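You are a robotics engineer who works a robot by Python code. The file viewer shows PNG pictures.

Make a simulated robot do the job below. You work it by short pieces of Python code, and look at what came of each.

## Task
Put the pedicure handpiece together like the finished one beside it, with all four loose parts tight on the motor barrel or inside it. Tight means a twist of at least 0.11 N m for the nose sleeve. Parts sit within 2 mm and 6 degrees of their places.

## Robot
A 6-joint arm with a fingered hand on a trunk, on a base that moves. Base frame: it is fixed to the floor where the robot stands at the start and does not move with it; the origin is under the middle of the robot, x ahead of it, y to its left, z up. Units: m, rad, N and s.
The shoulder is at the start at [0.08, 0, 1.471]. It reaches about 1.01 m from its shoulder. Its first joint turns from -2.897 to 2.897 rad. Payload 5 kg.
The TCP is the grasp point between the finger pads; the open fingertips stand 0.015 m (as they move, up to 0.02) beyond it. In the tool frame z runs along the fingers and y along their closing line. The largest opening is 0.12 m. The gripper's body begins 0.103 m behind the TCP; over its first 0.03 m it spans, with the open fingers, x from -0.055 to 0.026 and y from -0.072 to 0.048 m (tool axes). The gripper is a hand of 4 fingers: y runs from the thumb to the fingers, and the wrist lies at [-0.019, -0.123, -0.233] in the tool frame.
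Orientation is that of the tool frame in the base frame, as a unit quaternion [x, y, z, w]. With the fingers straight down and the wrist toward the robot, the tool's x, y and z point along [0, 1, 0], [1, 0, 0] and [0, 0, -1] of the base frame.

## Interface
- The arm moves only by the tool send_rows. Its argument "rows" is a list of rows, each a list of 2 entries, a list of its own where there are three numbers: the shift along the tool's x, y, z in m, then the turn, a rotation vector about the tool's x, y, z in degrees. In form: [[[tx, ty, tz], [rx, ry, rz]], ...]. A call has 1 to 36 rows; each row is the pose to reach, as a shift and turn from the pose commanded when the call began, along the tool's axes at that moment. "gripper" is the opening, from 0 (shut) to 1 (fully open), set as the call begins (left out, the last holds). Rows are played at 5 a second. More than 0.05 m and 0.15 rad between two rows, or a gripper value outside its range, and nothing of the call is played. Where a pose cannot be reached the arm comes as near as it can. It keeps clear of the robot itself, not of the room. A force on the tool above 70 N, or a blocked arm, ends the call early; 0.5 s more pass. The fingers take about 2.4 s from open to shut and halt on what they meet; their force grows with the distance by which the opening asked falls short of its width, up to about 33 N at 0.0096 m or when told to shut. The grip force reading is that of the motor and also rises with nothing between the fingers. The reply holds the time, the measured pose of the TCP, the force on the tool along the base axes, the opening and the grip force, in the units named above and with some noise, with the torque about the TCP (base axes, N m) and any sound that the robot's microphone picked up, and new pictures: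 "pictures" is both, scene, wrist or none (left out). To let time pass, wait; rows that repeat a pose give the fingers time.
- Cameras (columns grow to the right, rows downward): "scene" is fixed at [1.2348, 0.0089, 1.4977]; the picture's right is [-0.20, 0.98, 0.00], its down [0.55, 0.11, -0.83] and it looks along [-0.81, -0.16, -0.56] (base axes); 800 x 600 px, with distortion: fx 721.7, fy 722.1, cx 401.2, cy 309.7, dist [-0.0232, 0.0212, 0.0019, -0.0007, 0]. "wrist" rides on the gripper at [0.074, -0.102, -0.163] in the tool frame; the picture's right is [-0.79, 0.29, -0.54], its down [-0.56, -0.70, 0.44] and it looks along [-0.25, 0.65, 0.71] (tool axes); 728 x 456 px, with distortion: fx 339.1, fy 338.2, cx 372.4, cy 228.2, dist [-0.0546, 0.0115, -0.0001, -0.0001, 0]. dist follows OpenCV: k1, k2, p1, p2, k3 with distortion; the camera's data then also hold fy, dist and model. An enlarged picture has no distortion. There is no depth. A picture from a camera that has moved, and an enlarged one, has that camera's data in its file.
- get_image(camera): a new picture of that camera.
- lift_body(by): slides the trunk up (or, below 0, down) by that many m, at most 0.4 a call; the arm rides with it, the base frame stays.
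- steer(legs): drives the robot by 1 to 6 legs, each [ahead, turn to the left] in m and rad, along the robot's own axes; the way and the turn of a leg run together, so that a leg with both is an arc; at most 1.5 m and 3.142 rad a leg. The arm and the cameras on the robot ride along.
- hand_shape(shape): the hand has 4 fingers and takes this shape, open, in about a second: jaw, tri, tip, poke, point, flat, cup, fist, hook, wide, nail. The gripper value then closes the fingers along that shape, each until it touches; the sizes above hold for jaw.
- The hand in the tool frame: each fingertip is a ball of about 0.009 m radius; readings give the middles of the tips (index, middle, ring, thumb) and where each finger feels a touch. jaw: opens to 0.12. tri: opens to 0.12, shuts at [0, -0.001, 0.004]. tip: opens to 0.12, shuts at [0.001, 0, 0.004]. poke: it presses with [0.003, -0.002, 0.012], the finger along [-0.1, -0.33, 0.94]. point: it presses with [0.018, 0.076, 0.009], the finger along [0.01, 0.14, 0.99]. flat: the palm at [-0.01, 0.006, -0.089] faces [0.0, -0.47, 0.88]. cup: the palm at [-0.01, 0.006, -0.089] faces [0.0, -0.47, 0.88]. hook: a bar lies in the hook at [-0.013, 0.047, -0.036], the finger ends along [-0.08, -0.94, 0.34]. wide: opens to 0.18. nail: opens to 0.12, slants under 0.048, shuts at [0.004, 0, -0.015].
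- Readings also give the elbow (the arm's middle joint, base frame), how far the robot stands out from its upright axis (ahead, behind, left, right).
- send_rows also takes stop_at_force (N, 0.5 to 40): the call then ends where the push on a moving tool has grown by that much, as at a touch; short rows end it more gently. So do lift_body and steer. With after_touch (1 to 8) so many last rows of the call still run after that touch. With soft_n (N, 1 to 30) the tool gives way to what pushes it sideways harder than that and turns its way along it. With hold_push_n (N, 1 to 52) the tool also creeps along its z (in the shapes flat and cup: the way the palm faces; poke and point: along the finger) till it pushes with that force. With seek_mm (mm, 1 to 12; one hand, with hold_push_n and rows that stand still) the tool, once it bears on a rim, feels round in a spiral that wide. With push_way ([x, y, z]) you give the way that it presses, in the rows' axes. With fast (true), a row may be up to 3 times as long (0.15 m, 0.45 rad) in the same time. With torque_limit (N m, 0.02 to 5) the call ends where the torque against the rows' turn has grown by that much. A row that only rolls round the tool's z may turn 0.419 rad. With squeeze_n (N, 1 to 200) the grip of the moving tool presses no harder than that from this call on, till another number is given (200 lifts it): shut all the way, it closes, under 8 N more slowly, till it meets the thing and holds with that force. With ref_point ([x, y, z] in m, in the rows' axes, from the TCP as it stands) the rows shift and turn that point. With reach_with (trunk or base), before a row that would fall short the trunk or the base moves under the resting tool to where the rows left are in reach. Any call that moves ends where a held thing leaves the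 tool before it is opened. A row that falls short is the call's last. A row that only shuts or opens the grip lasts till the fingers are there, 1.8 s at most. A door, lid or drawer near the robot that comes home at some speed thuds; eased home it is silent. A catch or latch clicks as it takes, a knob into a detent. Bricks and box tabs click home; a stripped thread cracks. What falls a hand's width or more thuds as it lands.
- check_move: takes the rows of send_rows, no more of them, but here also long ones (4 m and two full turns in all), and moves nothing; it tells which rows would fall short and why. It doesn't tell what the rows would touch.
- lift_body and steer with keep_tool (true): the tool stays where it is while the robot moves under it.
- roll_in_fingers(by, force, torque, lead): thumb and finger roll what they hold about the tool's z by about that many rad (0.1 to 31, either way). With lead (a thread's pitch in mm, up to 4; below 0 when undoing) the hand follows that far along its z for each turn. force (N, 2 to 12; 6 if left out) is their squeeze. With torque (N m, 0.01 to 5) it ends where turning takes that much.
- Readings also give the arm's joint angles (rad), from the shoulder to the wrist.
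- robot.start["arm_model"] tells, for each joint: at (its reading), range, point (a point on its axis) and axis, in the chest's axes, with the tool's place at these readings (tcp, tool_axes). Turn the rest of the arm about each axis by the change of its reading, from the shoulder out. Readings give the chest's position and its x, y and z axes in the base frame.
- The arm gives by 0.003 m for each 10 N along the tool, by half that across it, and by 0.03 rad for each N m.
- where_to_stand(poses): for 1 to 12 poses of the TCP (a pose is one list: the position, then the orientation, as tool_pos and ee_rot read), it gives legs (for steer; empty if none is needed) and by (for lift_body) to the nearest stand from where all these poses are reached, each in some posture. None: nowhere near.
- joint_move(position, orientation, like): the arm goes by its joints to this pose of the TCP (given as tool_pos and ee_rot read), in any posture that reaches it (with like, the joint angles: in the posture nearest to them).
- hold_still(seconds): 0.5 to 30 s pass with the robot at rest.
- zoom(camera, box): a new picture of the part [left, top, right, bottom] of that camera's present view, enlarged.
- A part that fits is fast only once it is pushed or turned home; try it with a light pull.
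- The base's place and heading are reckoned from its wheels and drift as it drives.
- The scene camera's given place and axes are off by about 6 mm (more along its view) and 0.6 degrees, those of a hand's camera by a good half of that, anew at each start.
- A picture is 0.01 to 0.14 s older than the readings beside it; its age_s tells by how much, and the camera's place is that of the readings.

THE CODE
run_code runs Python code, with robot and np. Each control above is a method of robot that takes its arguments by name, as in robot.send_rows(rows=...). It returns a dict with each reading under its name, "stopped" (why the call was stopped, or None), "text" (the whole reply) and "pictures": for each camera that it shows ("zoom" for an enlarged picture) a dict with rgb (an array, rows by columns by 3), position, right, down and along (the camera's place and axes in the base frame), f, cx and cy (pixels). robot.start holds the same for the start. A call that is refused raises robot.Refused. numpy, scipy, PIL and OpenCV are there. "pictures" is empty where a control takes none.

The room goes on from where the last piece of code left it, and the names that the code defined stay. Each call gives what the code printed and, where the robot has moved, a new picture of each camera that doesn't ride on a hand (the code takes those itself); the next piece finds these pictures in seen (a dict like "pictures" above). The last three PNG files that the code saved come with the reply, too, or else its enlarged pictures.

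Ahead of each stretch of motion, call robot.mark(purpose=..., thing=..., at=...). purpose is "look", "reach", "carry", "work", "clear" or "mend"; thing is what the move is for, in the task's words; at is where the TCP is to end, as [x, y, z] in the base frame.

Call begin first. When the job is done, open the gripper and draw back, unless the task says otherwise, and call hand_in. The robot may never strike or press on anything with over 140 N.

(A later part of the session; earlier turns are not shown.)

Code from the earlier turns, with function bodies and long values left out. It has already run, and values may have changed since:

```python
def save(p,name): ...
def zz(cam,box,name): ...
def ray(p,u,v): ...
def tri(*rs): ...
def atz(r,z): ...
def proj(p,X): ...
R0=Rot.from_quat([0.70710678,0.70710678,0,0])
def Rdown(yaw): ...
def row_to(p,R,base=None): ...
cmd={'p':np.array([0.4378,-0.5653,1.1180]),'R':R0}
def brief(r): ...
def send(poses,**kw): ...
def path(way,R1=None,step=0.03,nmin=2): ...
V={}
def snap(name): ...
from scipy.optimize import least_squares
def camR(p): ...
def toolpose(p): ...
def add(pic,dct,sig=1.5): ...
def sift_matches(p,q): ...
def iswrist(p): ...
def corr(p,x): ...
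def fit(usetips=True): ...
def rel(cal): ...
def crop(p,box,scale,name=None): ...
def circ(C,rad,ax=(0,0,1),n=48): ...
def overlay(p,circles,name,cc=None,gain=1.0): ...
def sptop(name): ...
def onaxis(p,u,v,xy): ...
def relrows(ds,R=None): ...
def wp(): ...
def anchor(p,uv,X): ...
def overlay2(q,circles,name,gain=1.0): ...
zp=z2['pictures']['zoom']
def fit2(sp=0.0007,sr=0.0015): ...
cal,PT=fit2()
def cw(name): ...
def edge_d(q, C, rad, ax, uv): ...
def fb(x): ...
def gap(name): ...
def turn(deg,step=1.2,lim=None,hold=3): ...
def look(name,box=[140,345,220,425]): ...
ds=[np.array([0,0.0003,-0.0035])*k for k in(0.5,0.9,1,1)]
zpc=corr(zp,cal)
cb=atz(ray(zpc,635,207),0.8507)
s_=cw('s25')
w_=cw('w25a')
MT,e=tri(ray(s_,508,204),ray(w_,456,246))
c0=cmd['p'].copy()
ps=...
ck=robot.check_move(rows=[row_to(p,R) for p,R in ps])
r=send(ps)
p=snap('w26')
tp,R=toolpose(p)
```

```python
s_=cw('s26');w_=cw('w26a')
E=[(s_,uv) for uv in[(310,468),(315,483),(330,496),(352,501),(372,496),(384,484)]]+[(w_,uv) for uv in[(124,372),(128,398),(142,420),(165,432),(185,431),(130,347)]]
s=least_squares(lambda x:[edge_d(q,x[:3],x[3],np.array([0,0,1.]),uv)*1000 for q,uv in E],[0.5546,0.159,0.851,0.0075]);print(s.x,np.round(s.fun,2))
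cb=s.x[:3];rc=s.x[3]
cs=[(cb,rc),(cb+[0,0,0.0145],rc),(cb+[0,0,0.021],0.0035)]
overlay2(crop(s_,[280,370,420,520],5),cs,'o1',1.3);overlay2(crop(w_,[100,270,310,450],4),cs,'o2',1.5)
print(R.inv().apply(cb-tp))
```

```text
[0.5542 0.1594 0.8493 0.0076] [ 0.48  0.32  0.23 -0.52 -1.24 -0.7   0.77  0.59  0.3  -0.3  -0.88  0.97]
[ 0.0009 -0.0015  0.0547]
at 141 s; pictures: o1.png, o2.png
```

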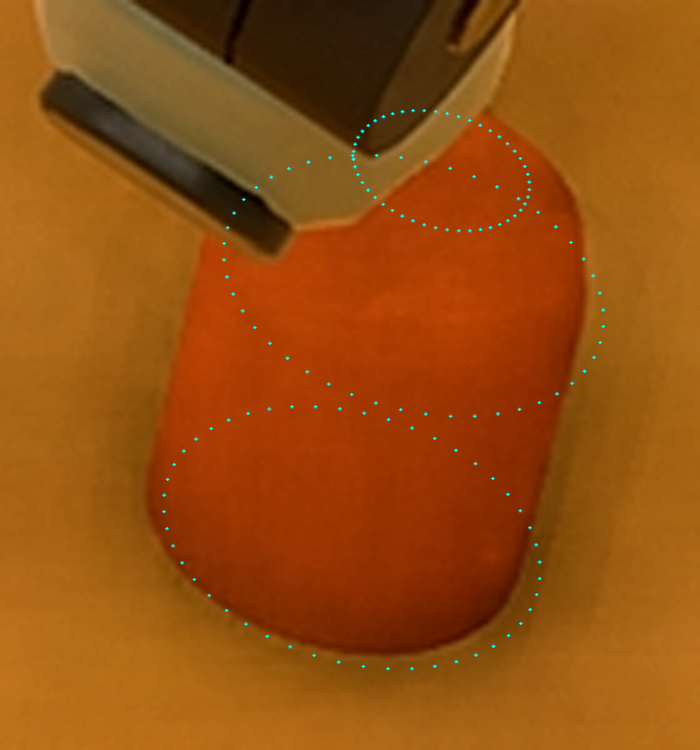

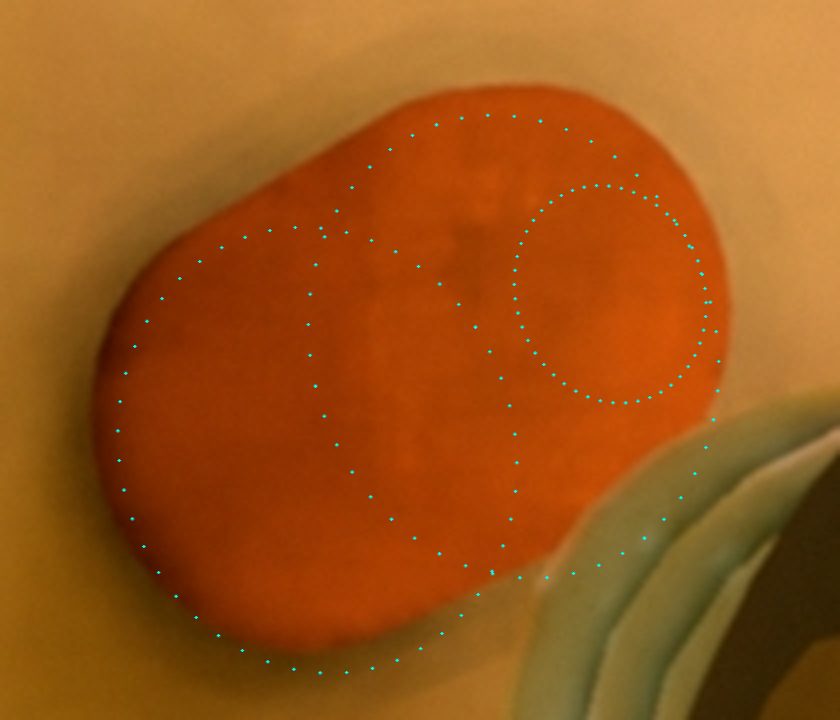

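```python
Ew=[e for e in E if e[0] is w_]
s=least_squares(lambda x:[edge_d(q,np.array([x[0],x[1],0.8503]),0.0075,np.array([0,0,1.]),uv)*1000 for q,uv in Ew],[0.5546,0.159]);print(s.x,np.round(s.fun,2))
cxy=s.x
tgt=np.array([cxy[0],cxy[1],0.8662])-cmd['R'].apply([0.0013,-0.0008,0]);print(tgt)
tg=tgt+(cmd['p']-tp)*0.5
r=send(path([tg+[0,0,0.015],tg],step=0.010),stop_at_force=3);brief(r)
p=snap('w27');tp,R=toolpose(p);print(tp,(R*R0.inv()).as_euler('zyx',degrees=True))
zz('wrist',[290,250,430,338],'w27a')
zz('scene',[565,385,698,485],'s27')
```

```text
[0.5545 0.1608] [-0.11  0.    0.14  0.04 -0.17 -0.03]
[0.5547 0.1593 0.8662]
{'t': 143.3, 'stopped': None, 'tool_pos': [0.5529, 0.1585, 0.867], 'ee_rot': [0.844, 0.537, -0.003, 0.001], 'contact_force': [0.0, -0.3, 0.4], 'ft_torque': [-0.05, -0.01, 0.0], 'opening': 0.0293, 'gripper_force': 0.0, 'fingertips': [[0.0011, 0.0235, 0.0047], [-0.0106, -0.0045, -0.0564], [-0.0332, -0.0084, -0.0657], [-0.0001, -0.0248, 0.0035]]}
[0.5522 0.1584 0.8661] [-24.8616   0.2339  -0.2735]
w27a (453, 728, 3) {'position': array([0.4912, 0.2695, 1.0286]), 'right': array([-0.0684, -0.834 ,  0.5475]), 'down': array([-0.873 , -0.2157, -0.4374]), 'along': array([ 0.483 , -0.5079, -0.7133]), 'f': 1723.9, 'cx': 427.7, 'cy': -111.2, 'age_s': 0.024}
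s27 (602, 800, 3) {'position': array([1.2348, 0.0089, 1.4977]), 'right': array([-0.1977,  0.9803,  0.    ]), 'down': array([ 0.548 ,  0.1105, -0.8291]), 'along': array([-0.8128, -0.1639, -0.559 ]), 'f': 4309.0, 'cx': -979.8, 'cy': -448.3, 'age_s': 0.031}
at 143 s; pictures: scene, w27.png, w27a.png, s27.png
```

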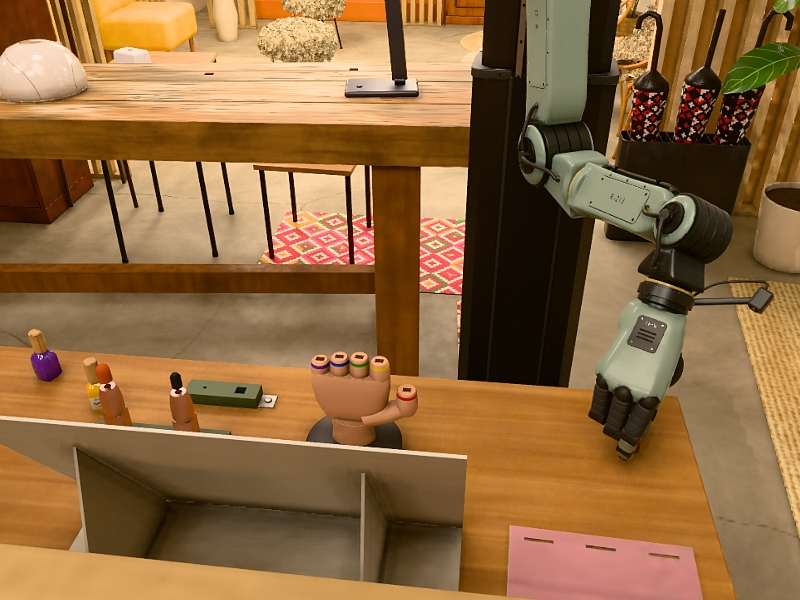

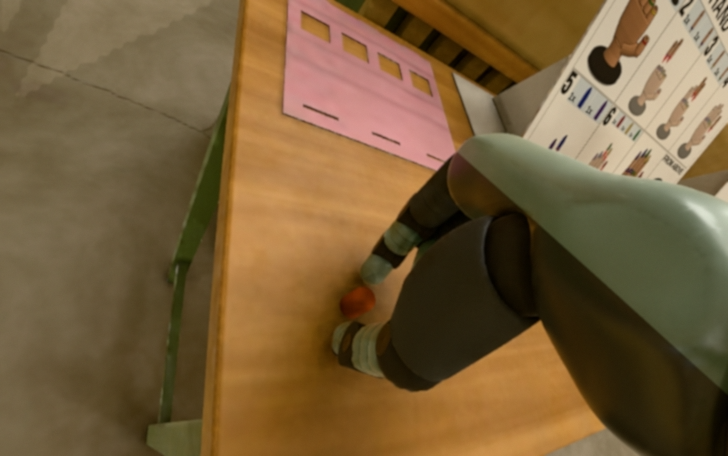

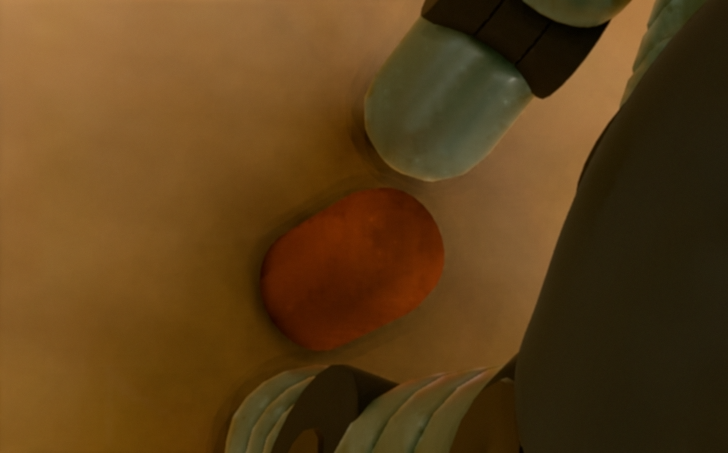

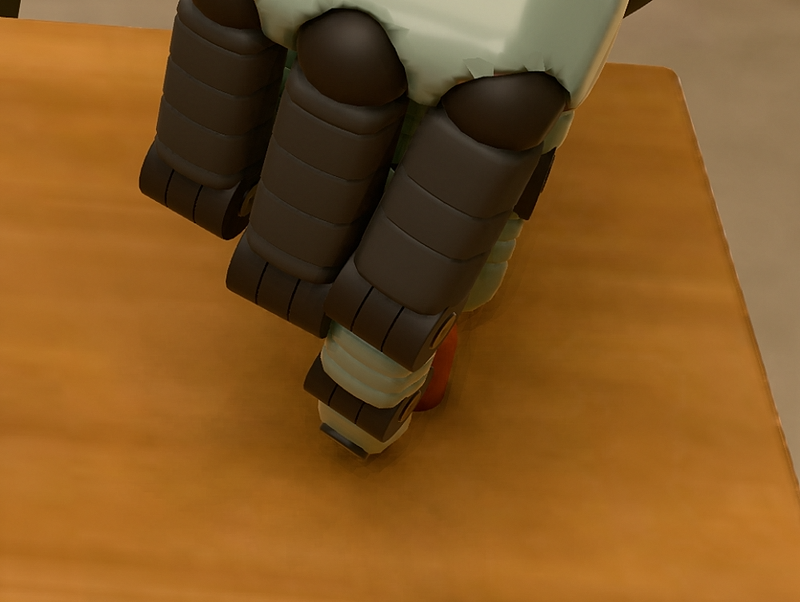

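```python
w_=cw('w27a');s_=cw('s27')
Ew=[(w_,uv) for uv in[(261,282),(266,310),(282,334),(305,349),(325,351),(267,256)]]
for z in(0.849,0.8503,0.8515):
    s=least_squares(lambda x:[edge_d(q,np.array([x[0],x[1],z]),0.0075,np.array([0,0,1.]),uv)*1000 for q,uv in Ew],[0.5546,0.159]);print(z,s.x,np.round(s.fun,2),R.inv().apply(np.r_[s.x,0.862]-tp))
ft=np.array(r['fingertips']);print('index px',proj(w_,tp+R.apply(ft[0])),proj(s_,tp+R.apply(ft[0])))
```

```text
0.849 [0.5533 0.1599] [-0.03  0.04  0.    0.02 -0.06 -0.03] [0.0018 0.0004 0.0041]
0.8503 [0.5529 0.1606] [-0.03  0.05  0.02  0.02 -0.08 -0.05] [ 0.0023 -0.0003  0.0041]
0.8515 [0.5525 0.1612] [-0.03  0.06  0.03  0.02 -0.1  -0.07] [ 0.0027 -0.0009  0.0041]
index px [428.9139 111.4113] [376.1962 406.4663]
at 143 s; pictures: none, as the robot has not moved
```

```python
t=cmd['p']+cmd['R'].apply([0.0007,0.0007,0.0006])
r=send([(t,cmd['R'])]*7,gripper=0.0,squeeze_n=6); print(r['text'])
p=snap('w28');tp,R=toolpose(p);print(tp,(R*R0.inv()).as_euler('zyx',degrees=True))
zz('wrist',[290,250,430,338],'w28a')
```

```text
t: 145.2
tool_pos: [0.554, 0.1593, 0.8655]
ee_rot: [0.844, 0.537, -0.003, 0.001]
contact_force: [-0.7, 0.0, 0.6]
mean force: [-0.11, -0.21, 0.42]
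ft_torque: [-0.01, -0.01, 0.0]
opening: 0.0085
gripper_force: 6.0
shape: tip
fingertips: [[0.0018, 0.012, 0.0048], [-0.0106, -0.0055, -0.0648], [-0.0317, -0.0067, -0.0735], [-0.0001, -0.0185, 0.0044]]
touch: [[0.0018, 0.0053, 0.0049], -, -, [0.0002, -0.0105, 0.0037]]
joint angles: [-0.501, 0.063, 0.0, 1.717, -0.518, -1.391, 0.929]
elbow: [0.1358, 0.0312, 1.0666]
joints allow a turn about the tool's z of: [1.222, -3.142]
trunk travel left (down, up): [-0.75, 0.09]
robot x, y, heading: [-0.0025, 0.0006, -0.002]
stands out: [0.608, 0.296, 0.338, 0.338]
chest position: [0.0004, -0.0002, 1.4703]
chest axes: [[1.0, 0.0, 0.0], [0.0, 1.0, 0.0], [0.0, 0.0, 1.0]]
[0.5545 0.16   0.866 ] [-25.0261   0.0679  -0.1381]
w28a (453, 728, 3) {'position': array([0.4934, 0.2709, 1.0286]), 'right': array([-0.0723, -0.8351,  0.5454]), 'down': array([-0.8723, -0.2121, -0.4405]), 'along': array([ 0.4836, -0.5076, -0.7131]), 'f': 1723.9, 'cx': 427.7, 'cy': -111.2, 'age_s': 0.038}
at 145 s; pictures: scene, w28.png, w28a.png
```

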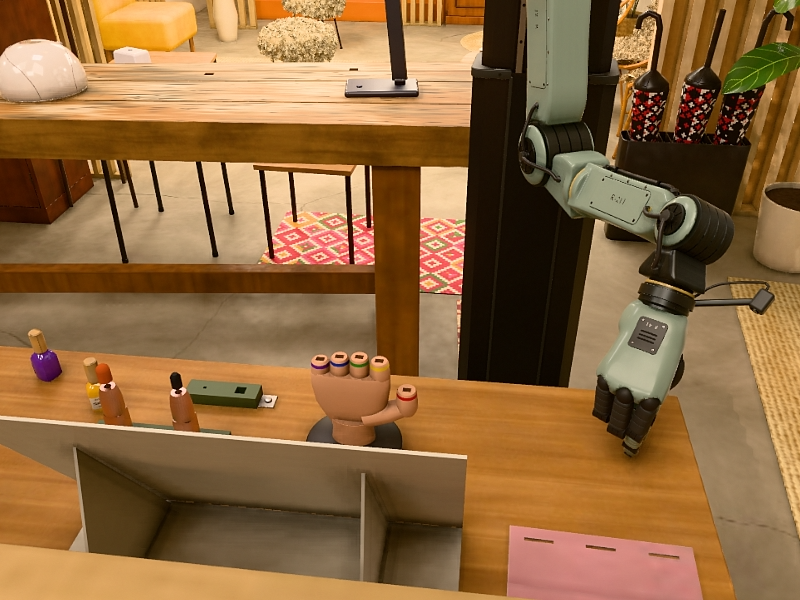

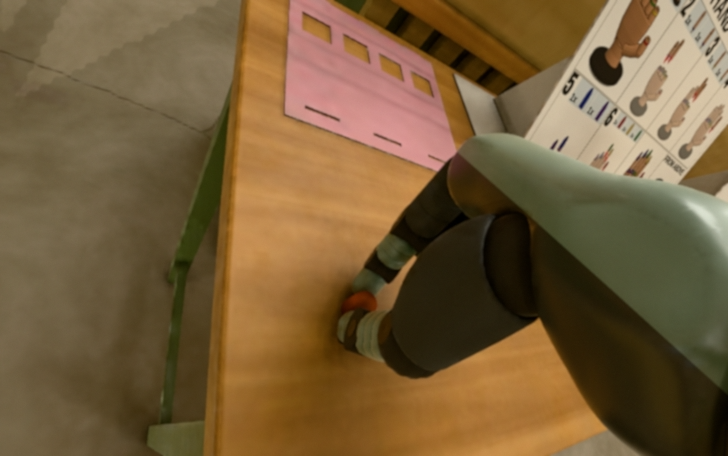

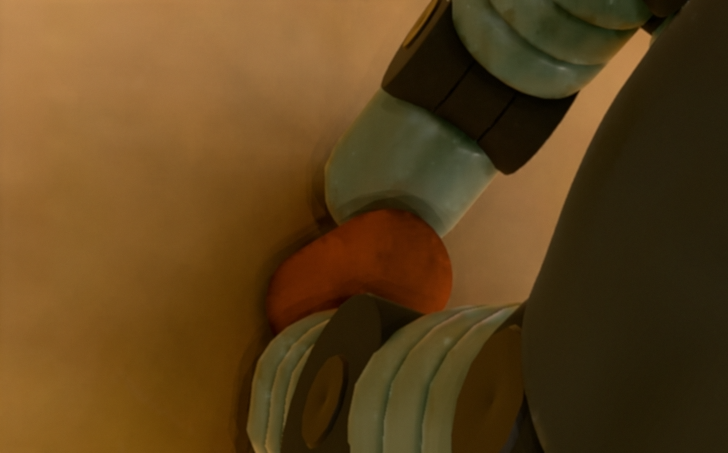

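```python
robot.mark(purpose='carry',thing='orange sanding cap onto the mandrel',at=[0.6822,-0.3675,0.99])
c0=cmd['p'].copy()
r=send(path([c0+[0,0,0.012],c0+[0.002,-0.004,0.035]],step=0.012));print(r['text'])
p=snap('w29');tp,R=toolpose(p);print(tp)
zz('wrist',[290,250,430,338],'w29a')
```

```text
t: 146.7
tool_pos: [0.557, 0.1548, 0.9019]
ee_rot: [0.844, 0.537, -0.003, 0.001]
contact_force: [0.7, 0.3, -0.6]
ft_torque: [-0.01, -0.01, -0.01]
opening: 0.0085
gripper_force: 6.5
shape: tip
fingertips: [[0.0018, 0.012, 0.0048], [-0.0107, -0.0042, -0.0707], [-0.0334, -0.0047, -0.0772], [-0.0001, -0.0185, 0.0044]]
touch: [[0.0018, 0.0047, 0.0052], -, -, [0.0004, -0.0103, 0.0034]]
joint angles: [-0.489, 0.075, 0.0, 1.808, -0.506, -1.475, 0.867]
elbow: [0.1409, 0.0306, 1.067]
joints allow a turn about the tool's z of: [1.047, -2.618]
trunk travel left (down, up): [-0.75, 0.09]
robot x, y, heading: [-0.0025, 0.0006, -0.002]
stands out: [0.61, 0.296, 0.338, 0.338]
chest position: [0.0006, -0.0002, 1.4703]
chest axes: [[1.0, 0.0, -0.0002], [0.0, 1.0, -0.0001], [0.0002, 0.0001, 1.0]]
[0.5567 0.1541 0.901 ]
w29a (453, 728, 3) {'position': array([0.4955, 0.2651, 1.0635]), 'right': array([-0.0706, -0.8346,  0.5463]), 'down': array([-0.8724, -0.214 , -0.4397]), 'along': array([ 0.4838, -0.5075, -0.713 ]), 'f': 1723.9, 'cx': 427.7, 'cy': -111.2, 'age_s': 0.036}
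at 147 s; pictures: scene, w29.png, w29a.png
```

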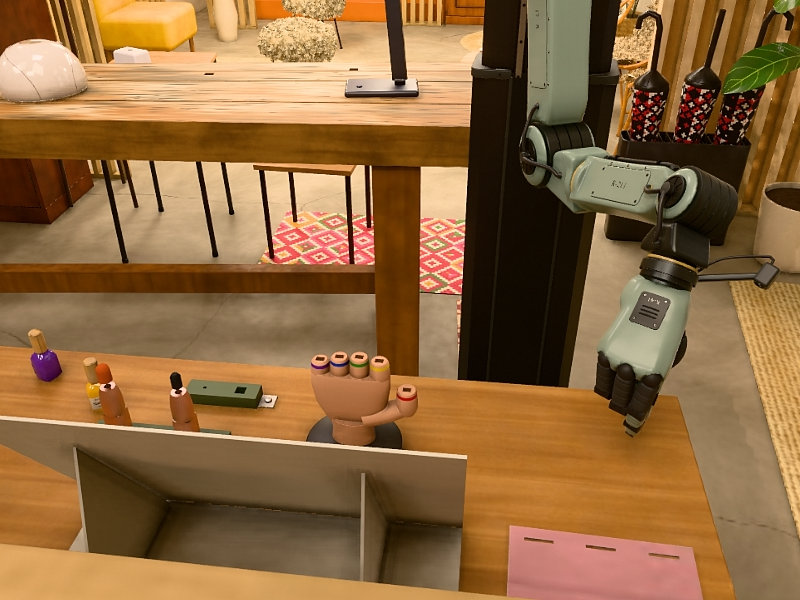

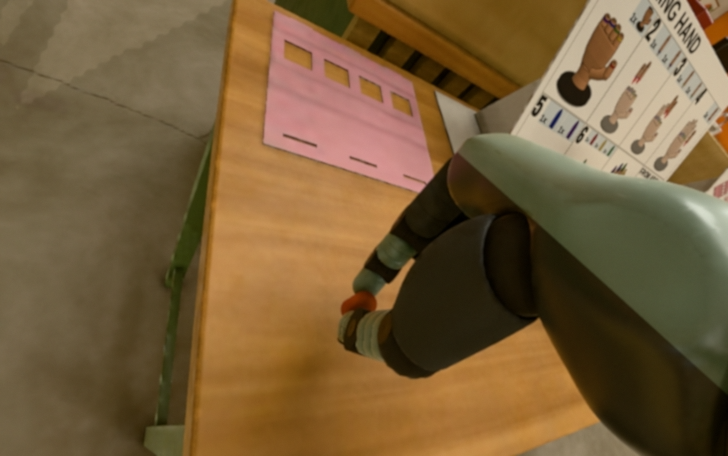

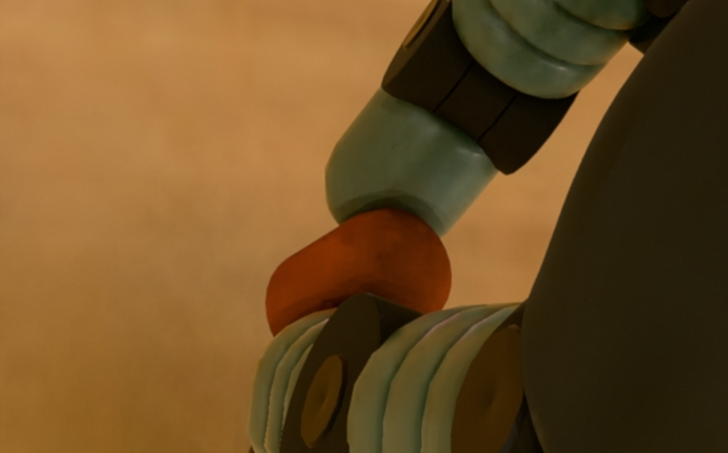

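```python
ps=path([[0.565,0.115,0.968],[0.595,-0.04,1.04],[0.638,-0.20,1.062],[0.674,-0.335,1.05],[0.6838,-0.367,1.028],[0.6845,-0.3692,1.014]],Rdown(-25),step=0.036)
print(len(ps))
r=send(ps);print(r['text'])
p=snap('w30');tp,R=toolpose(p);print(tp,(R*R0.inv()).as_euler('zyx',degrees=True))
zz('wrist',[290,265,410,340],'w30a')
zz('scene',[110,320,243,420],'s30')
```

```text
26
t: 152.3
tool_pos: [0.6845, -0.3685, 1.0156]
ee_rot: [0.844, 0.537, -0.003, 0.001]
contact_force: [0.0, 0.9, 0.2]
ft_torque: [-0.03, -0.02, 0.0]
opening: 0.008
gripper_force: 6.7
shape: tip
fingertips: [[0.0031, 0.0113, 0.0057], [-0.0107, -0.0042, -0.0707], [-0.0334, -0.0047, -0.0772], [0.0001, -0.0173, 0.0035]]
touch: [[0.0022, 0.0056, 0.0044], -, -, [0.0001, -0.0086, 0.0042]]
joint angles: [0.602, 0.595, 0.0, 1.368, 0.098, -1.325, -0.161]
elbow: [0.2943, -0.1471, 1.154]
joints allow a turn about the tool's z of: [1.745, -1.222]
trunk travel left (down, up): [-0.75, 0.09]
robot x, y, heading: [-0.0025, 0.0006, -0.002]
stands out: [0.738, 0.296, 0.338, 0.437]
chest position: [0.0005, -0.0004, 1.4703]
chest axes: [[1.0, 0.0, -0.0001], [0.0, 1.0, 0.0001], [0.0001, -0.0001, 1.0]]
[ 0.685  -0.3687  1.0149] [-25.0181   0.25    -0.1431]
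w30a (453, 728, 3) {'position': array([ 0.6244, -0.2578,  1.1777]), 'right': array([-0.0705, -0.8351,  0.5457]), 'down': array([-0.8737, -0.2123, -0.4377]), 'along': array([ 0.4814, -0.5076, -0.7146]), 'f': 2016.4, 'cx': 498.6, 'cy': -219.5, 'age_s': 0.027}
s30 (602, 800, 3) {'position': array([1.2348, 0.0089, 1.4977]), 'right': array([-0.1977,  0.9803,  0.    ]), 'down': array([ 0.548 ,  0.1105, -0.8291]), 'along': array([-0.8128, -0.1639, -0.559 ]), 'f': 4319.8, 'cx': 1747.1, 'cy': -59.4, 'age_s': 0.034}
at 152 s; pictures: scene, w30.png, w30a.png, s30.png
```

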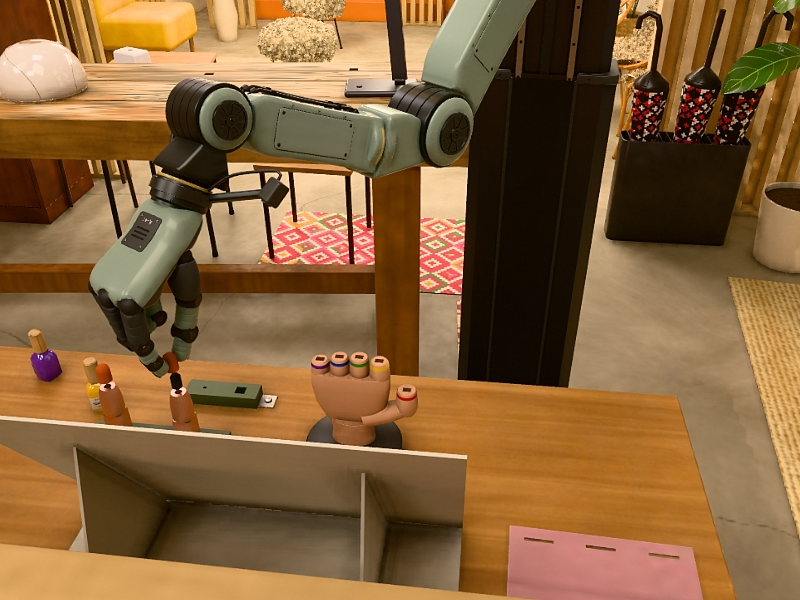

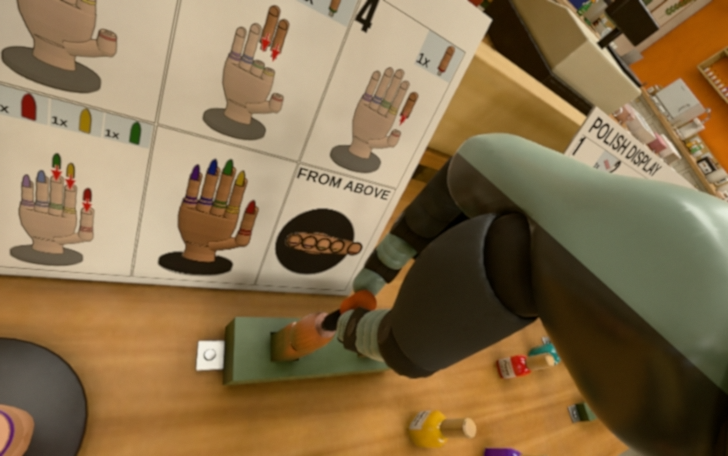

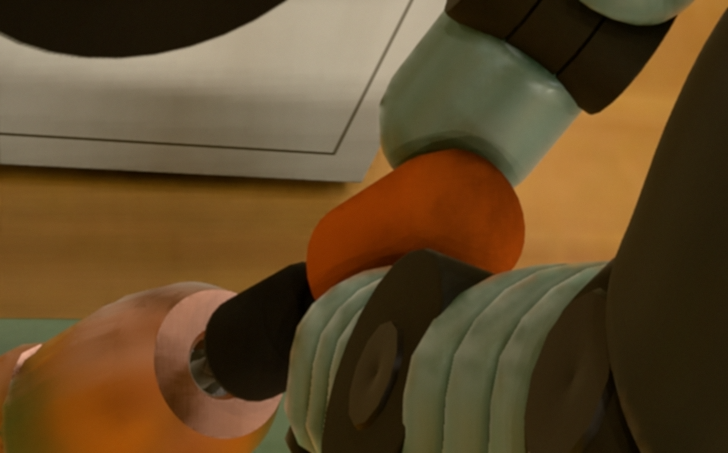

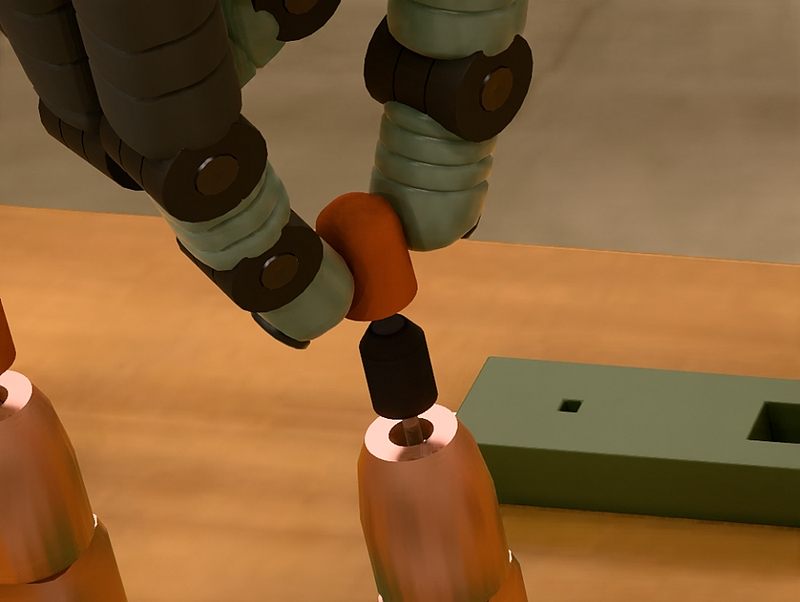

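```python
from scipy.spatial import ConvexHull
from scipy.ndimage import map_coordinates, gaussian_filter
def projN(p,X):
    q=X-np.array(p['position']);c=q@camR(p);return np.c_[p['cx']+p['f']*c[:,0]/c[:,2],p['cy']+p['f']*c[:,1]/c[:,2]]
def capmodel(B,ax,r,hc,H):
    prof=[(0,r),(hc,r)]+[(hc+(H-hc)*np.sin(t),r*np.cos(t)) for t in np.linspace(0.15,1.5,8)]
    return np.array([X for h,rr in prof for X in circ(B+ax*h,rr,ax,64)])
def sdist(p,X,pts):
    h=ConvexHull(projN(p,X));eq=h.equations
    D=np.array(pts)@eq[:,:2].T+eq[:,2];i=D.argmax(1);return D.max(1),eq[i,:2]
def refine(p,pts,nrm,w=5):
    im=np.asarray(p['rgb']).astype(float);g=gaussian_filter((im[...,0]-im[...,1])/(im.sum(2)+40),1.0);out=[]
    for u,n in zip(pts,nrm):
        ts=np.arange(-w,w+.01,0.25);P_=np.array(u)+ts[:,None]*n
        v=map_coordinates(g,[P_[:,1],P_[:,0]],order=1);d=-np.gradient(v);out.append(P_[d.argmax()])
    return np.array(out)
# shape from the upright cap on the table
w7_=cw('w27a');p27=np.array([(261,282),(266,310),(282,334),(305,349),(325,351),(267,256),(300,226),(340,201),(380,188),(410,195),(433,218),(444,255),(436,288),(400,318),(360,337)],float)
up=np.array([0,0,1.]);x0=[0.5529,0.1606,0.0075,0.016,0.022]
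for it in range(2):
    f=lambda x:sdist(w7_,capmodel(np.array([x[0],x[1],0.8503]),up,*x[2:]),p27)[0]
    s=least_squares(f,x0,x_scale=0.001);x0=s.x
    if it==0:p27=refine(w7_,p27,sdist(w7_,capmodel(np.array([x0[0],x0[1],0.8503]),up,*x0[2:]),p27)[1])
print(x0,np.round(s.fun,1));shape=x0[2:]
s_=cw('s30');w_=cw('w30a')
ps_=np.array([(317,222),(322,208),(338,196),(358,192),(380,197),(410,255),(414,272),(417,288),(410,304),(395,314),(362,321),(350,319)],float)
pw_=np.array([(307,272),(308,248),(318,224),(345,203),(380,181),(510,190),(521,212),(524,236),(517,262),(311,292)],float)
def pose(x):
    ax=np.array([x[3],x[4],1]);return x[:3],ax/np.linalg.norm(ax)
x0=[0.6825,-0.3673,0.999,0,0]
for it in range(2):
    f=lambda x:np.r_[sdist(s_,capmodel(*pose(x),*shape),ps_+x[5]*np.array([0.5,0.85])*0)[0]/5.5,sdist(w_,capmodel(*pose(x),*shape),pw_)[0]/9.5]
    s=least_squares(lambda x:f(np.r_[x,0]),x0,x_scale=[.001]*3+[.05]*2);x0=s.x;M=capmodel(*pose(x0),*shape)
    if it==0: ps_=refine(s_,ps_,sdist(s_,M,ps_)[1],3);pw_=refine(w_,pw_,sdist(w_,M,pw_)[1],4)
print(x0,np.round(s.fun,2));CB,cax=pose(x0)
st,e=tri(ray(s_,411,432),ray(w_,221,363));print('sleeve top',st,e)
mt=onaxis(s_,388,324,st[:2]);print('mandrel top',mt)
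cs=[(CB,shape[0],cax),(CB+cax*shape[1],shape[0],cax),(st,0.0084),(st+[0,0,0.0085],0.0058),(st+[0,0,0.0228],0.0058),(st+[0,0,0.0268],0.0032)]
overlay2(crop(s_,[290,170,490,480],3.2),cs,'o1',1.5);overlay2(crop(w_,[140,130,560,450],2.5),cs,'o2',1.6)
```

```text
[0.5531 0.1607 0.0076 0.0146 0.0223] [ 0.2  0.2 -0.4 -0.2  0.7 -0.1  0.2  0.  -0.6  0.6 -0.5  0.5 -0.3 -0.2 -0.1]
[ 0.6838 -0.367   0.9993 -0.0094 -0.0213] [ 0.61  0.35  0.21  0.03 -0.02 -0.29 -0.23 -0.46 -0.54 -0.22 -0.27 -0.2   0.6   0.27  0.06 -0.16  0.15 -0.24 -0.31 -0.3  -0.38  0.66]
sleeve top [ 0.682  -0.3672  0.9649] [0.0004, 0.0004]
mandrel top [ 0.682  -0.3672  0.9913]
at 152 s; pictures: o1.png, o2.png
```

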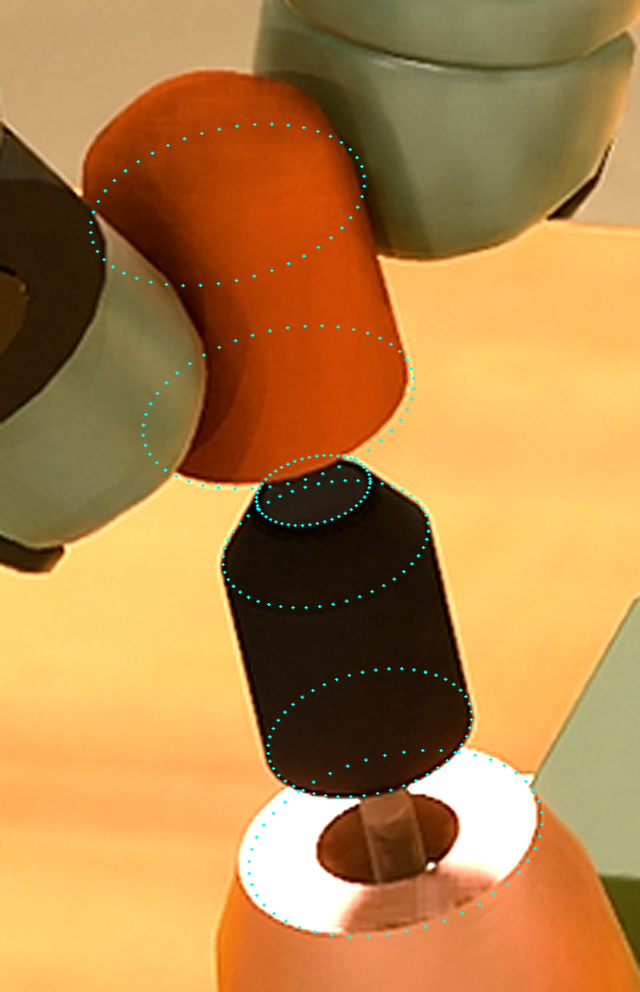

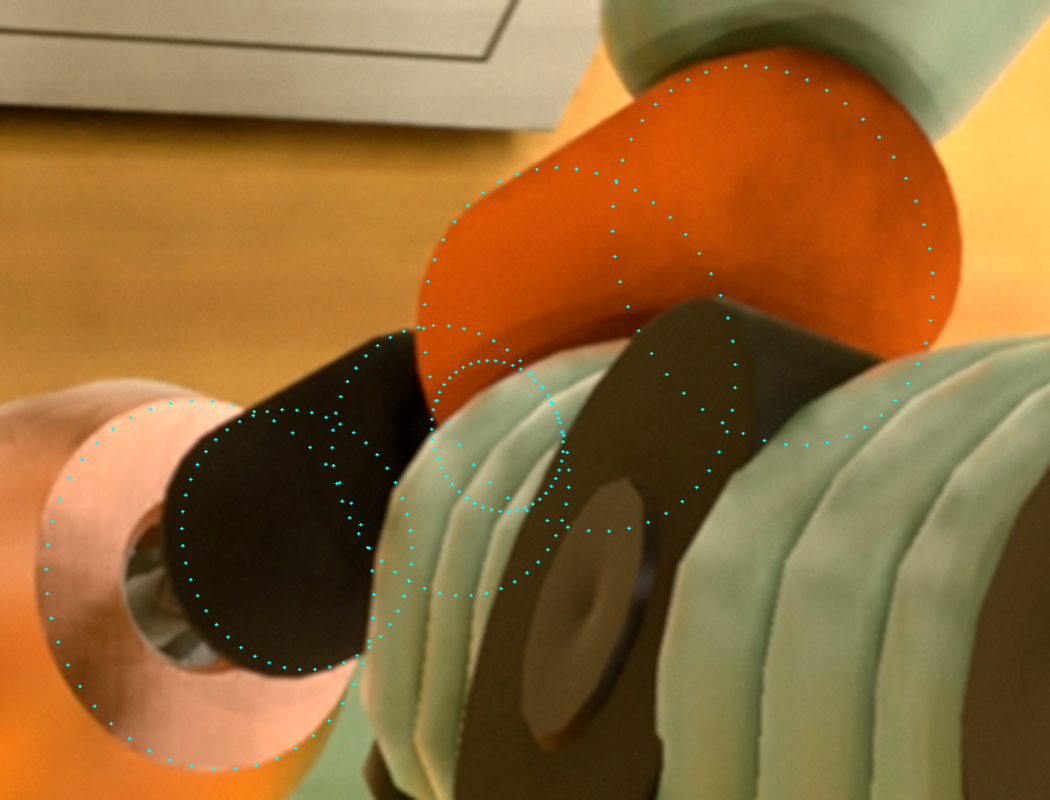

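```python
c0=cmd['p'].copy();sh=np.array([-0.0018,-0.0001,0])
dzs=[0.001,0.003,0.005,0.007,0.009,0.011,0.013,0.015,0.017,0.019,0.0205,0.022,0.0235,0.025,0.026,0.027,0.028,0.029]
ps=[(c0+sh*min(1,(i+1)/3)+[0,0,-dz],cmd['R']) for i,dz in enumerate(dzs)]
r=send(ps,stop_at_force=3); print(r['text'])
p=snap('w31');tp,R=toolpose(p);print(tp)
zz('wrist',[290,265,410,340],'w31a')
zz('scene',[90,340,223,440],'s31')
```

```text
t: 156.0
tool_pos: [0.6824, -0.3703, 0.9903]
ee_rot: [0.844, 0.537, -0.003, 0.001]
contact_force: [-0.3, 0.1, 1.7]
ft_torque: [0.02, 0.0, 0.0]
opening: 0.0081
gripper_force: 6.4
shape: tip
fingertips: [[0.0031, 0.0113, 0.0057], [-0.0107, -0.0042, -0.0707], [-0.0334, -0.0047, -0.0772], [0.0012, -0.0166, 0.0045]]
touch: [[0.0017, 0.0058, 0.0061], -, -, [0.0007, -0.0087, 0.0039]]
joint angles: [0.606, 0.574, 0.0, 1.33, 0.103, -1.267, -0.169]
elbow: [0.2849, -0.1461, 1.1488]
joints allow a turn about the tool's z of: [1.745, -1.222]
trunk travel left (down, up): [-0.75, 0.09]
robot x, y, heading: [-0.0025, 0.0006, -0.002]
stands out: [0.736, 0.296, 0.338, 0.438]
chest position: [0.0003, -0.0004, 1.4703]
chest axes: [[1.0, 0.0, 0.0001], [0.0, 1.0, 0.0], [-0.0001, 0.0, 1.0]]
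stopped in row 16: the force on the tool changed by as much as was asked; the commanded pose now lies on the row's line, as far along as the tool got
[ 0.6824 -0.3709  0.9913]
w31a (453, 728, 3) {'position': array([ 0.6211, -0.2598,  1.1537]), 'right': array([-0.0699, -0.8342,  0.547 ]), 'down': array([-0.8721, -0.2151, -0.4396]), 'along': array([ 0.4844, -0.5078, -0.7125]), 'f': 2016.4, 'cx': 498.6, 'cy': -219.5, 'age_s': 0.048}
s31 (602, 800, 3) {'position': array([1.2348, 0.0089, 1.4977]), 'right': array([-0.1977,  0.9803,  0.    ]), 'down': array([ 0.548 ,  0.1105, -0.8291]), 'along': array([-0.8128, -0.1639, -0.559 ]), 'f': 4319.8, 'cx': 1867.4, 'cy': -179.4, 'age_s': 0.022}
at 156 s; pictures: scene, w31.png, w31a.png, s31.png
```

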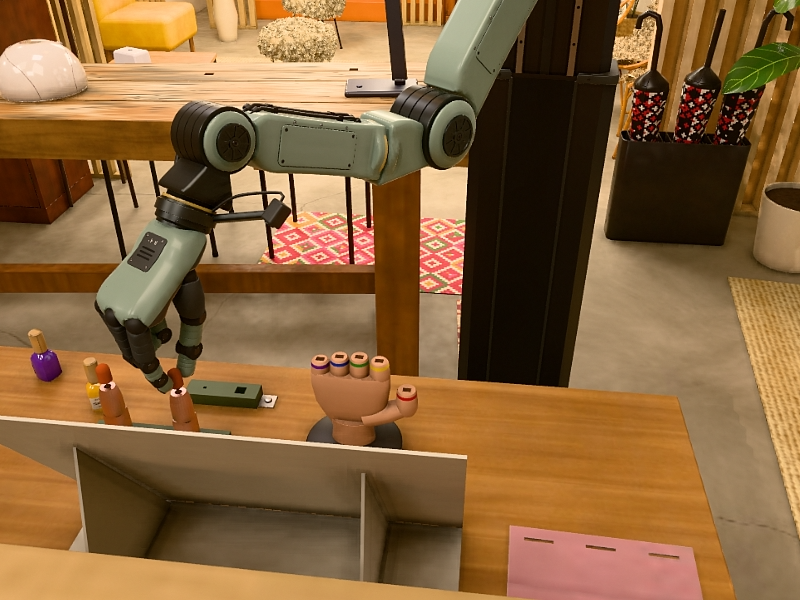

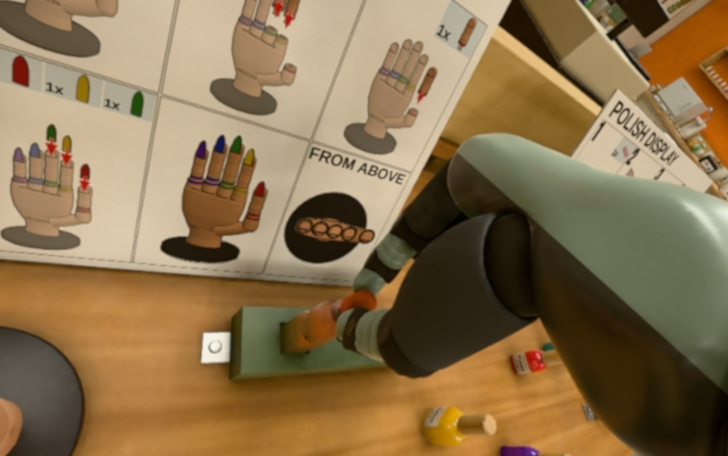

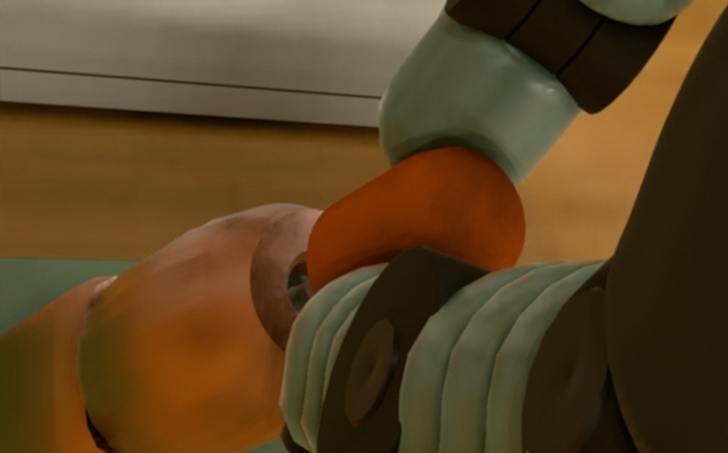

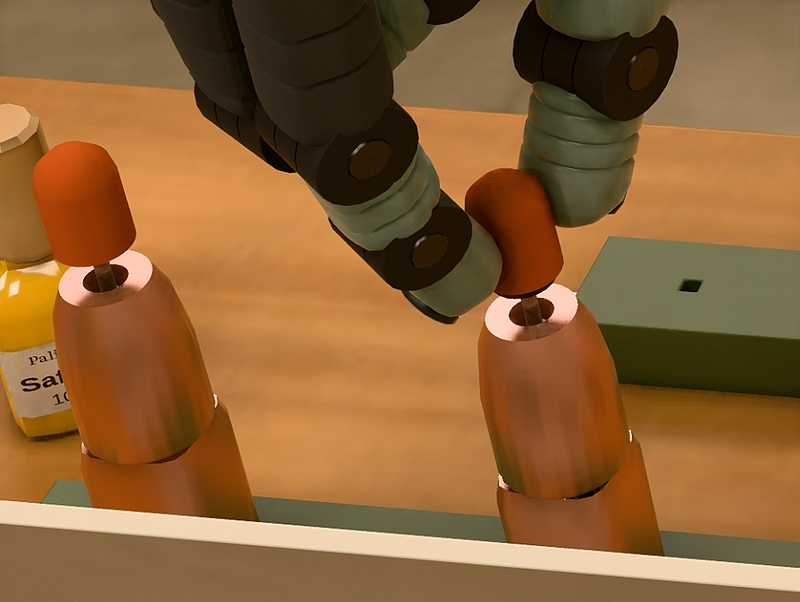

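```python
robot.mark(purpose='work',thing='press the cap home on the mandrel',at=[0.6824,-0.3705,0.989])
ds=[np.array([-0.0005,0.0008,-0.007])*k for k in(0.05,0.2,0.4,0.6,0.8,1,1,1,1)]
r=robot.send_rows(rows=relrows(ds),squeeze_n=13);print(r['text'])
p=wp();tp,R=toolpose(p);print(tp)
zz('scene',[90,340,223,440],'s32')
```

```text
t: 157.9
tool_pos: [0.6811, -0.369, 0.9887]
ee_rot: [0.844, 0.537, -0.001, 0.003]
contact_force: [0.2, -0.3, 9.2]
mean force: [0.71, -0.56, 8.36]
ft_torque: [-0.01, -0.01, 0.02]
opening: 0.0088
gripper_force: 13.4
shape: tip
fingertips: [[0.0024, 0.0112, 0.0055], [-0.0107, -0.0042, -0.0707], [-0.0334, -0.0047, -0.0772], [0.0005, -0.0163, 0.0032]]
touch: [[0.0025, 0.006, 0.0047], -, -, [0.0008, -0.01, 0.0035]]
joint angles: [0.606, 0.569, 0.0, 1.328, 0.103, -1.253, -0.171]
elbow: [0.2874, -0.1444, 1.1474]
joints allow a turn about the tool's z of: [1.745, -1.222]
trunk travel left (down, up): [-0.75, 0.09]
robot x, y, heading: [-0.0025, 0.0006, -0.002]
stands out: [0.734, 0.296, 0.338, 0.437]
chest position: [-0.0014, 0.0003, 1.4709]
chest axes: [[1.0, 0.0, 0.0007], [0.0, 1.0, -0.0003], [-0.0007, 0.0003, 1.0]]
heard: snap
[ 0.6829 -0.3704  0.9879]
s32 (602, 800, 3) {'position': array([1.2348, 0.0089, 1.4977]), 'right': array([-0.1977,  0.9803,  0.    ]), 'down': array([ 0.548 ,  0.1105, -0.8291]), 'along': array([-0.8128, -0.1639, -0.559 ]), 'f': 4319.8, 'cx': 1867.4, 'cy': -179.4, 'age_s': 0.042}
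at 158 s; pictures: scene, s32.png
```

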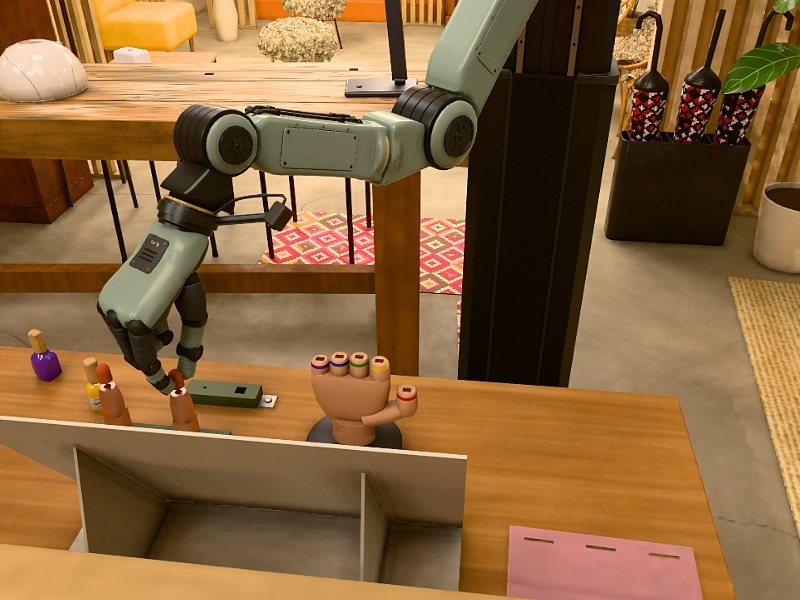

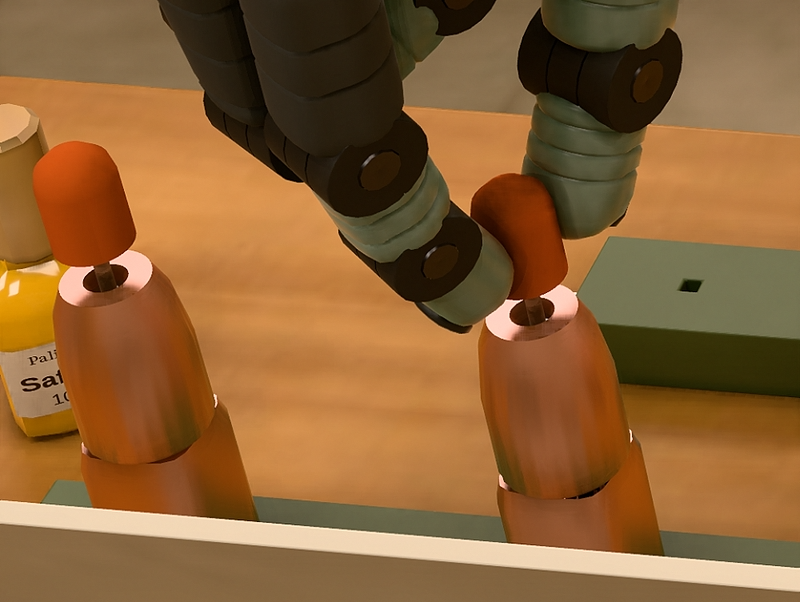

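```python
robot.mark(purpose='work',thing='light pull on the cap',at=[0.6824,-0.3705,0.991])
ds=[np.array([0.0005,-0.0008,0.0085])*k for k in(0.3,0.6,0.8,0.92,1,1,1,1)]
r=robot.send_rows(rows=relrows(ds),squeeze_n=8);print(r['text'])
p=wp();tp,R=toolpose(p);print(tp)
zz('scene',[90,340,223,440],'s33')
```

```text
t: 159.6
tool_pos: [0.681, -0.3698, 0.9919]
ee_rot: [0.843, 0.537, -0.003, 0.0]
contact_force: [0.3, -0.3, -2.0]
mean force: [0.39, -0.21, -0.9]
ft_torque: [0.0, -0.01, 0.0]
opening: 0.0083
gripper_force: 8.0
shape: tip
fingertips: [[0.0012, 0.0123, 0.0047], [-0.0107, -0.0042, -0.0707], [-0.0334, -0.0047, -0.0772], [0.0007, -0.0171, 0.0038]]
touch: [[0.0025, 0.0058, 0.0048], -, -, [0.0007, -0.0088, 0.0034]]
joint angles: [0.606, 0.572, 0.0, 1.332, 0.101, -1.269, -0.169]
elbow: [0.2905, -0.1421, 1.1505]
joints allow a turn about the tool's z of: [1.745, -1.222]
trunk travel left (down, up): [-0.75, 0.09]
robot x, y, heading: [-0.0025, 0.0006, -0.002]
stands out: [0.736, 0.296, 0.338, 0.437]
chest position: [0.0001, -0.0001, 1.471]
chest axes: [[1.0, 0.0, -0.0002], [0.0, 1.0, 0.0002], [0.0002, -0.0002, 1.0]]
[ 0.6836 -0.369   0.9914]
s33 (602, 800, 3) {'position': array([1.2348, 0.0089, 1.4977]), 'right': array([-0.1977,  0.9803,  0.    ]), 'down': array([ 0.548 ,  0.1105, -0.8291]), 'along': array([-0.8128, -0.1639, -0.559 ]), 'f': 4319.8, 'cx': 1867.4, 'cy': -179.4, 'age_s': 0.04}
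at 160 s; pictures: scene, s33.png
```

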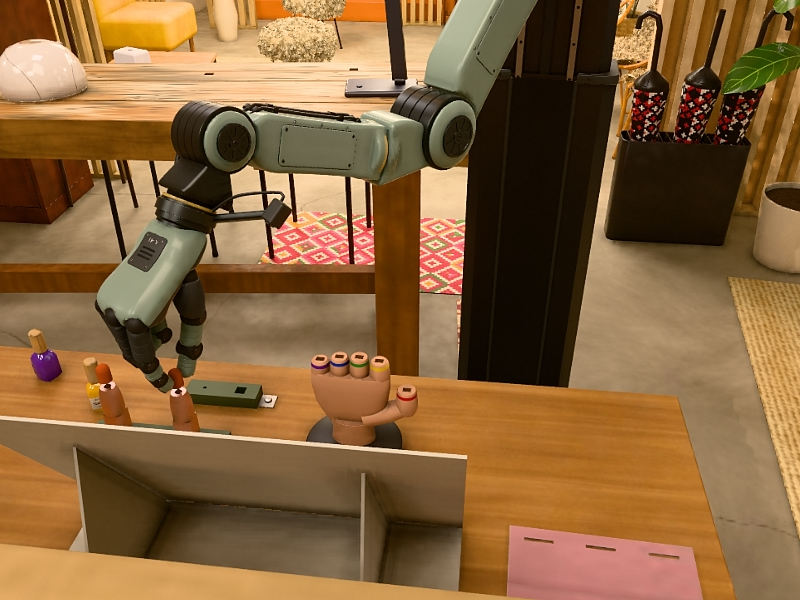

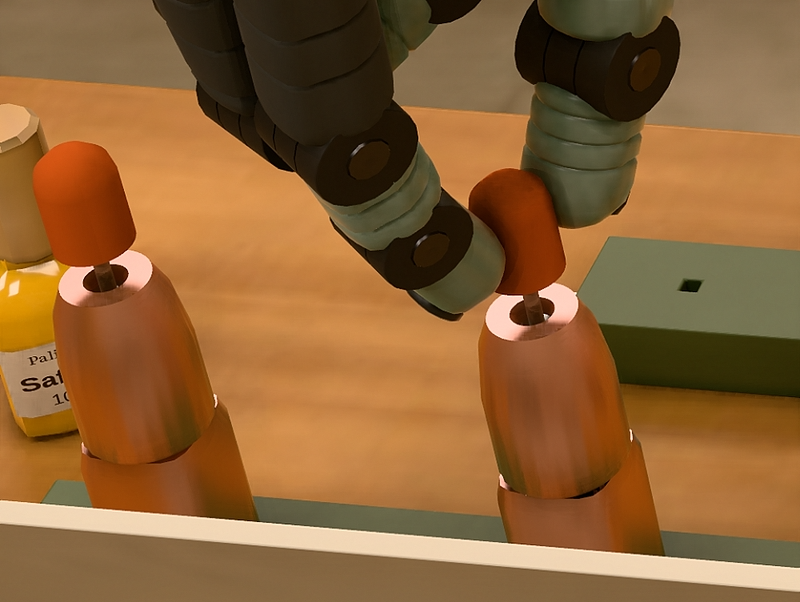

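```python
robot.mark(purpose='clear',thing='finished handpiece',at=[0.58,-0.37,1.10])
ds=[np.array([0,0,-0.002])*k for k in(0.6,1,1)]
r=robot.send_rows(rows=relrows(ds));brief(r)
r=robot.send_rows(rows=[[[0,0,0],[0,0,0]]],gripper=0.3);brief(r)
assert r['opening']>0.028
p=wp();tp,R=toolpose(p);cmd['p']=tp
ps=path([tp+[0,0,0.03],tp+[-0.02,0,0.07],[0.58,-0.37,1.10]],step=0.028)
r=send(ps);brief(r)
snap('w34')
zz('scene',[85,345,218,445],'s34')
zz('wrist',[210,200,400,320],'w34a')
```

```text
{'t': 160.3, 'stopped': None, 'tool_pos': [0.6816, -0.3713, 0.9912], 'ee_rot': [0.843, 0.537, -0.002, 0.0], 'contact_force': [1.3, 0.9, 0.1], 'ft_torque': [-0.03, -0.02, 0.01], 'opening': 0.0083, 'gripper_force': 8.1, 'fingertips': [[0.0012, 0.0123, 0.0047], [-0.0107, -0.0042, -0.0707], [-0.0334, -0.0047, -0.0772], [0.0007, -0.0171, 0.0038]]}
{'t': 161.8, 'stopped': None, 'tool_pos': [0.6813, -0.3712, 0.9909], 'ee_rot': [0.843, 0.537, -0.003, 0.0], 'contact_force': [-0.6, 0.8, 0.5], 'ft_torque': [0.01, 0.01, 0.01], 'opening': 0.0373, 'gripper_force': 0.0, 'fingertips': [[0.0002, 0.0261, 0.005], [-0.0111, -0.0054, -0.0569], [-0.033, -0.0083, -0.0659], [-0.0001, -0.0279, 0.0043]]}
{'t': 164.0, 'stopped': None, 'tool_pos': [0.5809, -0.3683, 1.0993], 'ee_rot': [0.843, 0.538, -0.002, 0.002], 'contact_force': [0.5, 0.0, -0.4], 'ft_torque': [-0.03, 0.02, 0.0], 'opening': 0.0374, 'gripper_force': 0.1, 'fingertips': [[0.0002, 0.0261, 0.005], [-0.0109, -0.0053, -0.0555], [-0.033, -0.0083, -0.0659], [-0.0001, -0.0279, 0.0043]]}
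s34 (602, 800, 3) {'position': array([1.2348, 0.0089, 1.4977]), 'right': array([-0.1977,  0.9803,  0.    ]), 'down': array([ 0.548 ,  0.1105, -0.8291]), 'along': array([-0.8128, -0.1639, -0.559 ]), 'f': 4319.8, 'cx': 1897.3, 'cy': -209.4, 'age_s': 0.033}
w34a (453, 728, 3) {'position': array([ 0.5213, -0.257 ,  1.2615]), 'right': array([-0.073 , -0.8342,  0.5465]), 'down': array([-0.8717, -0.213 , -0.4414]), 'along': array([ 0.4846, -0.5087, -0.7116]), 'f': 1258.7, 'cx': 618.7, 'cy': 106.1, 'age_s': 0.026}
at 164 s; pictures: scene, w34.png, s34.png, w34a.png
```

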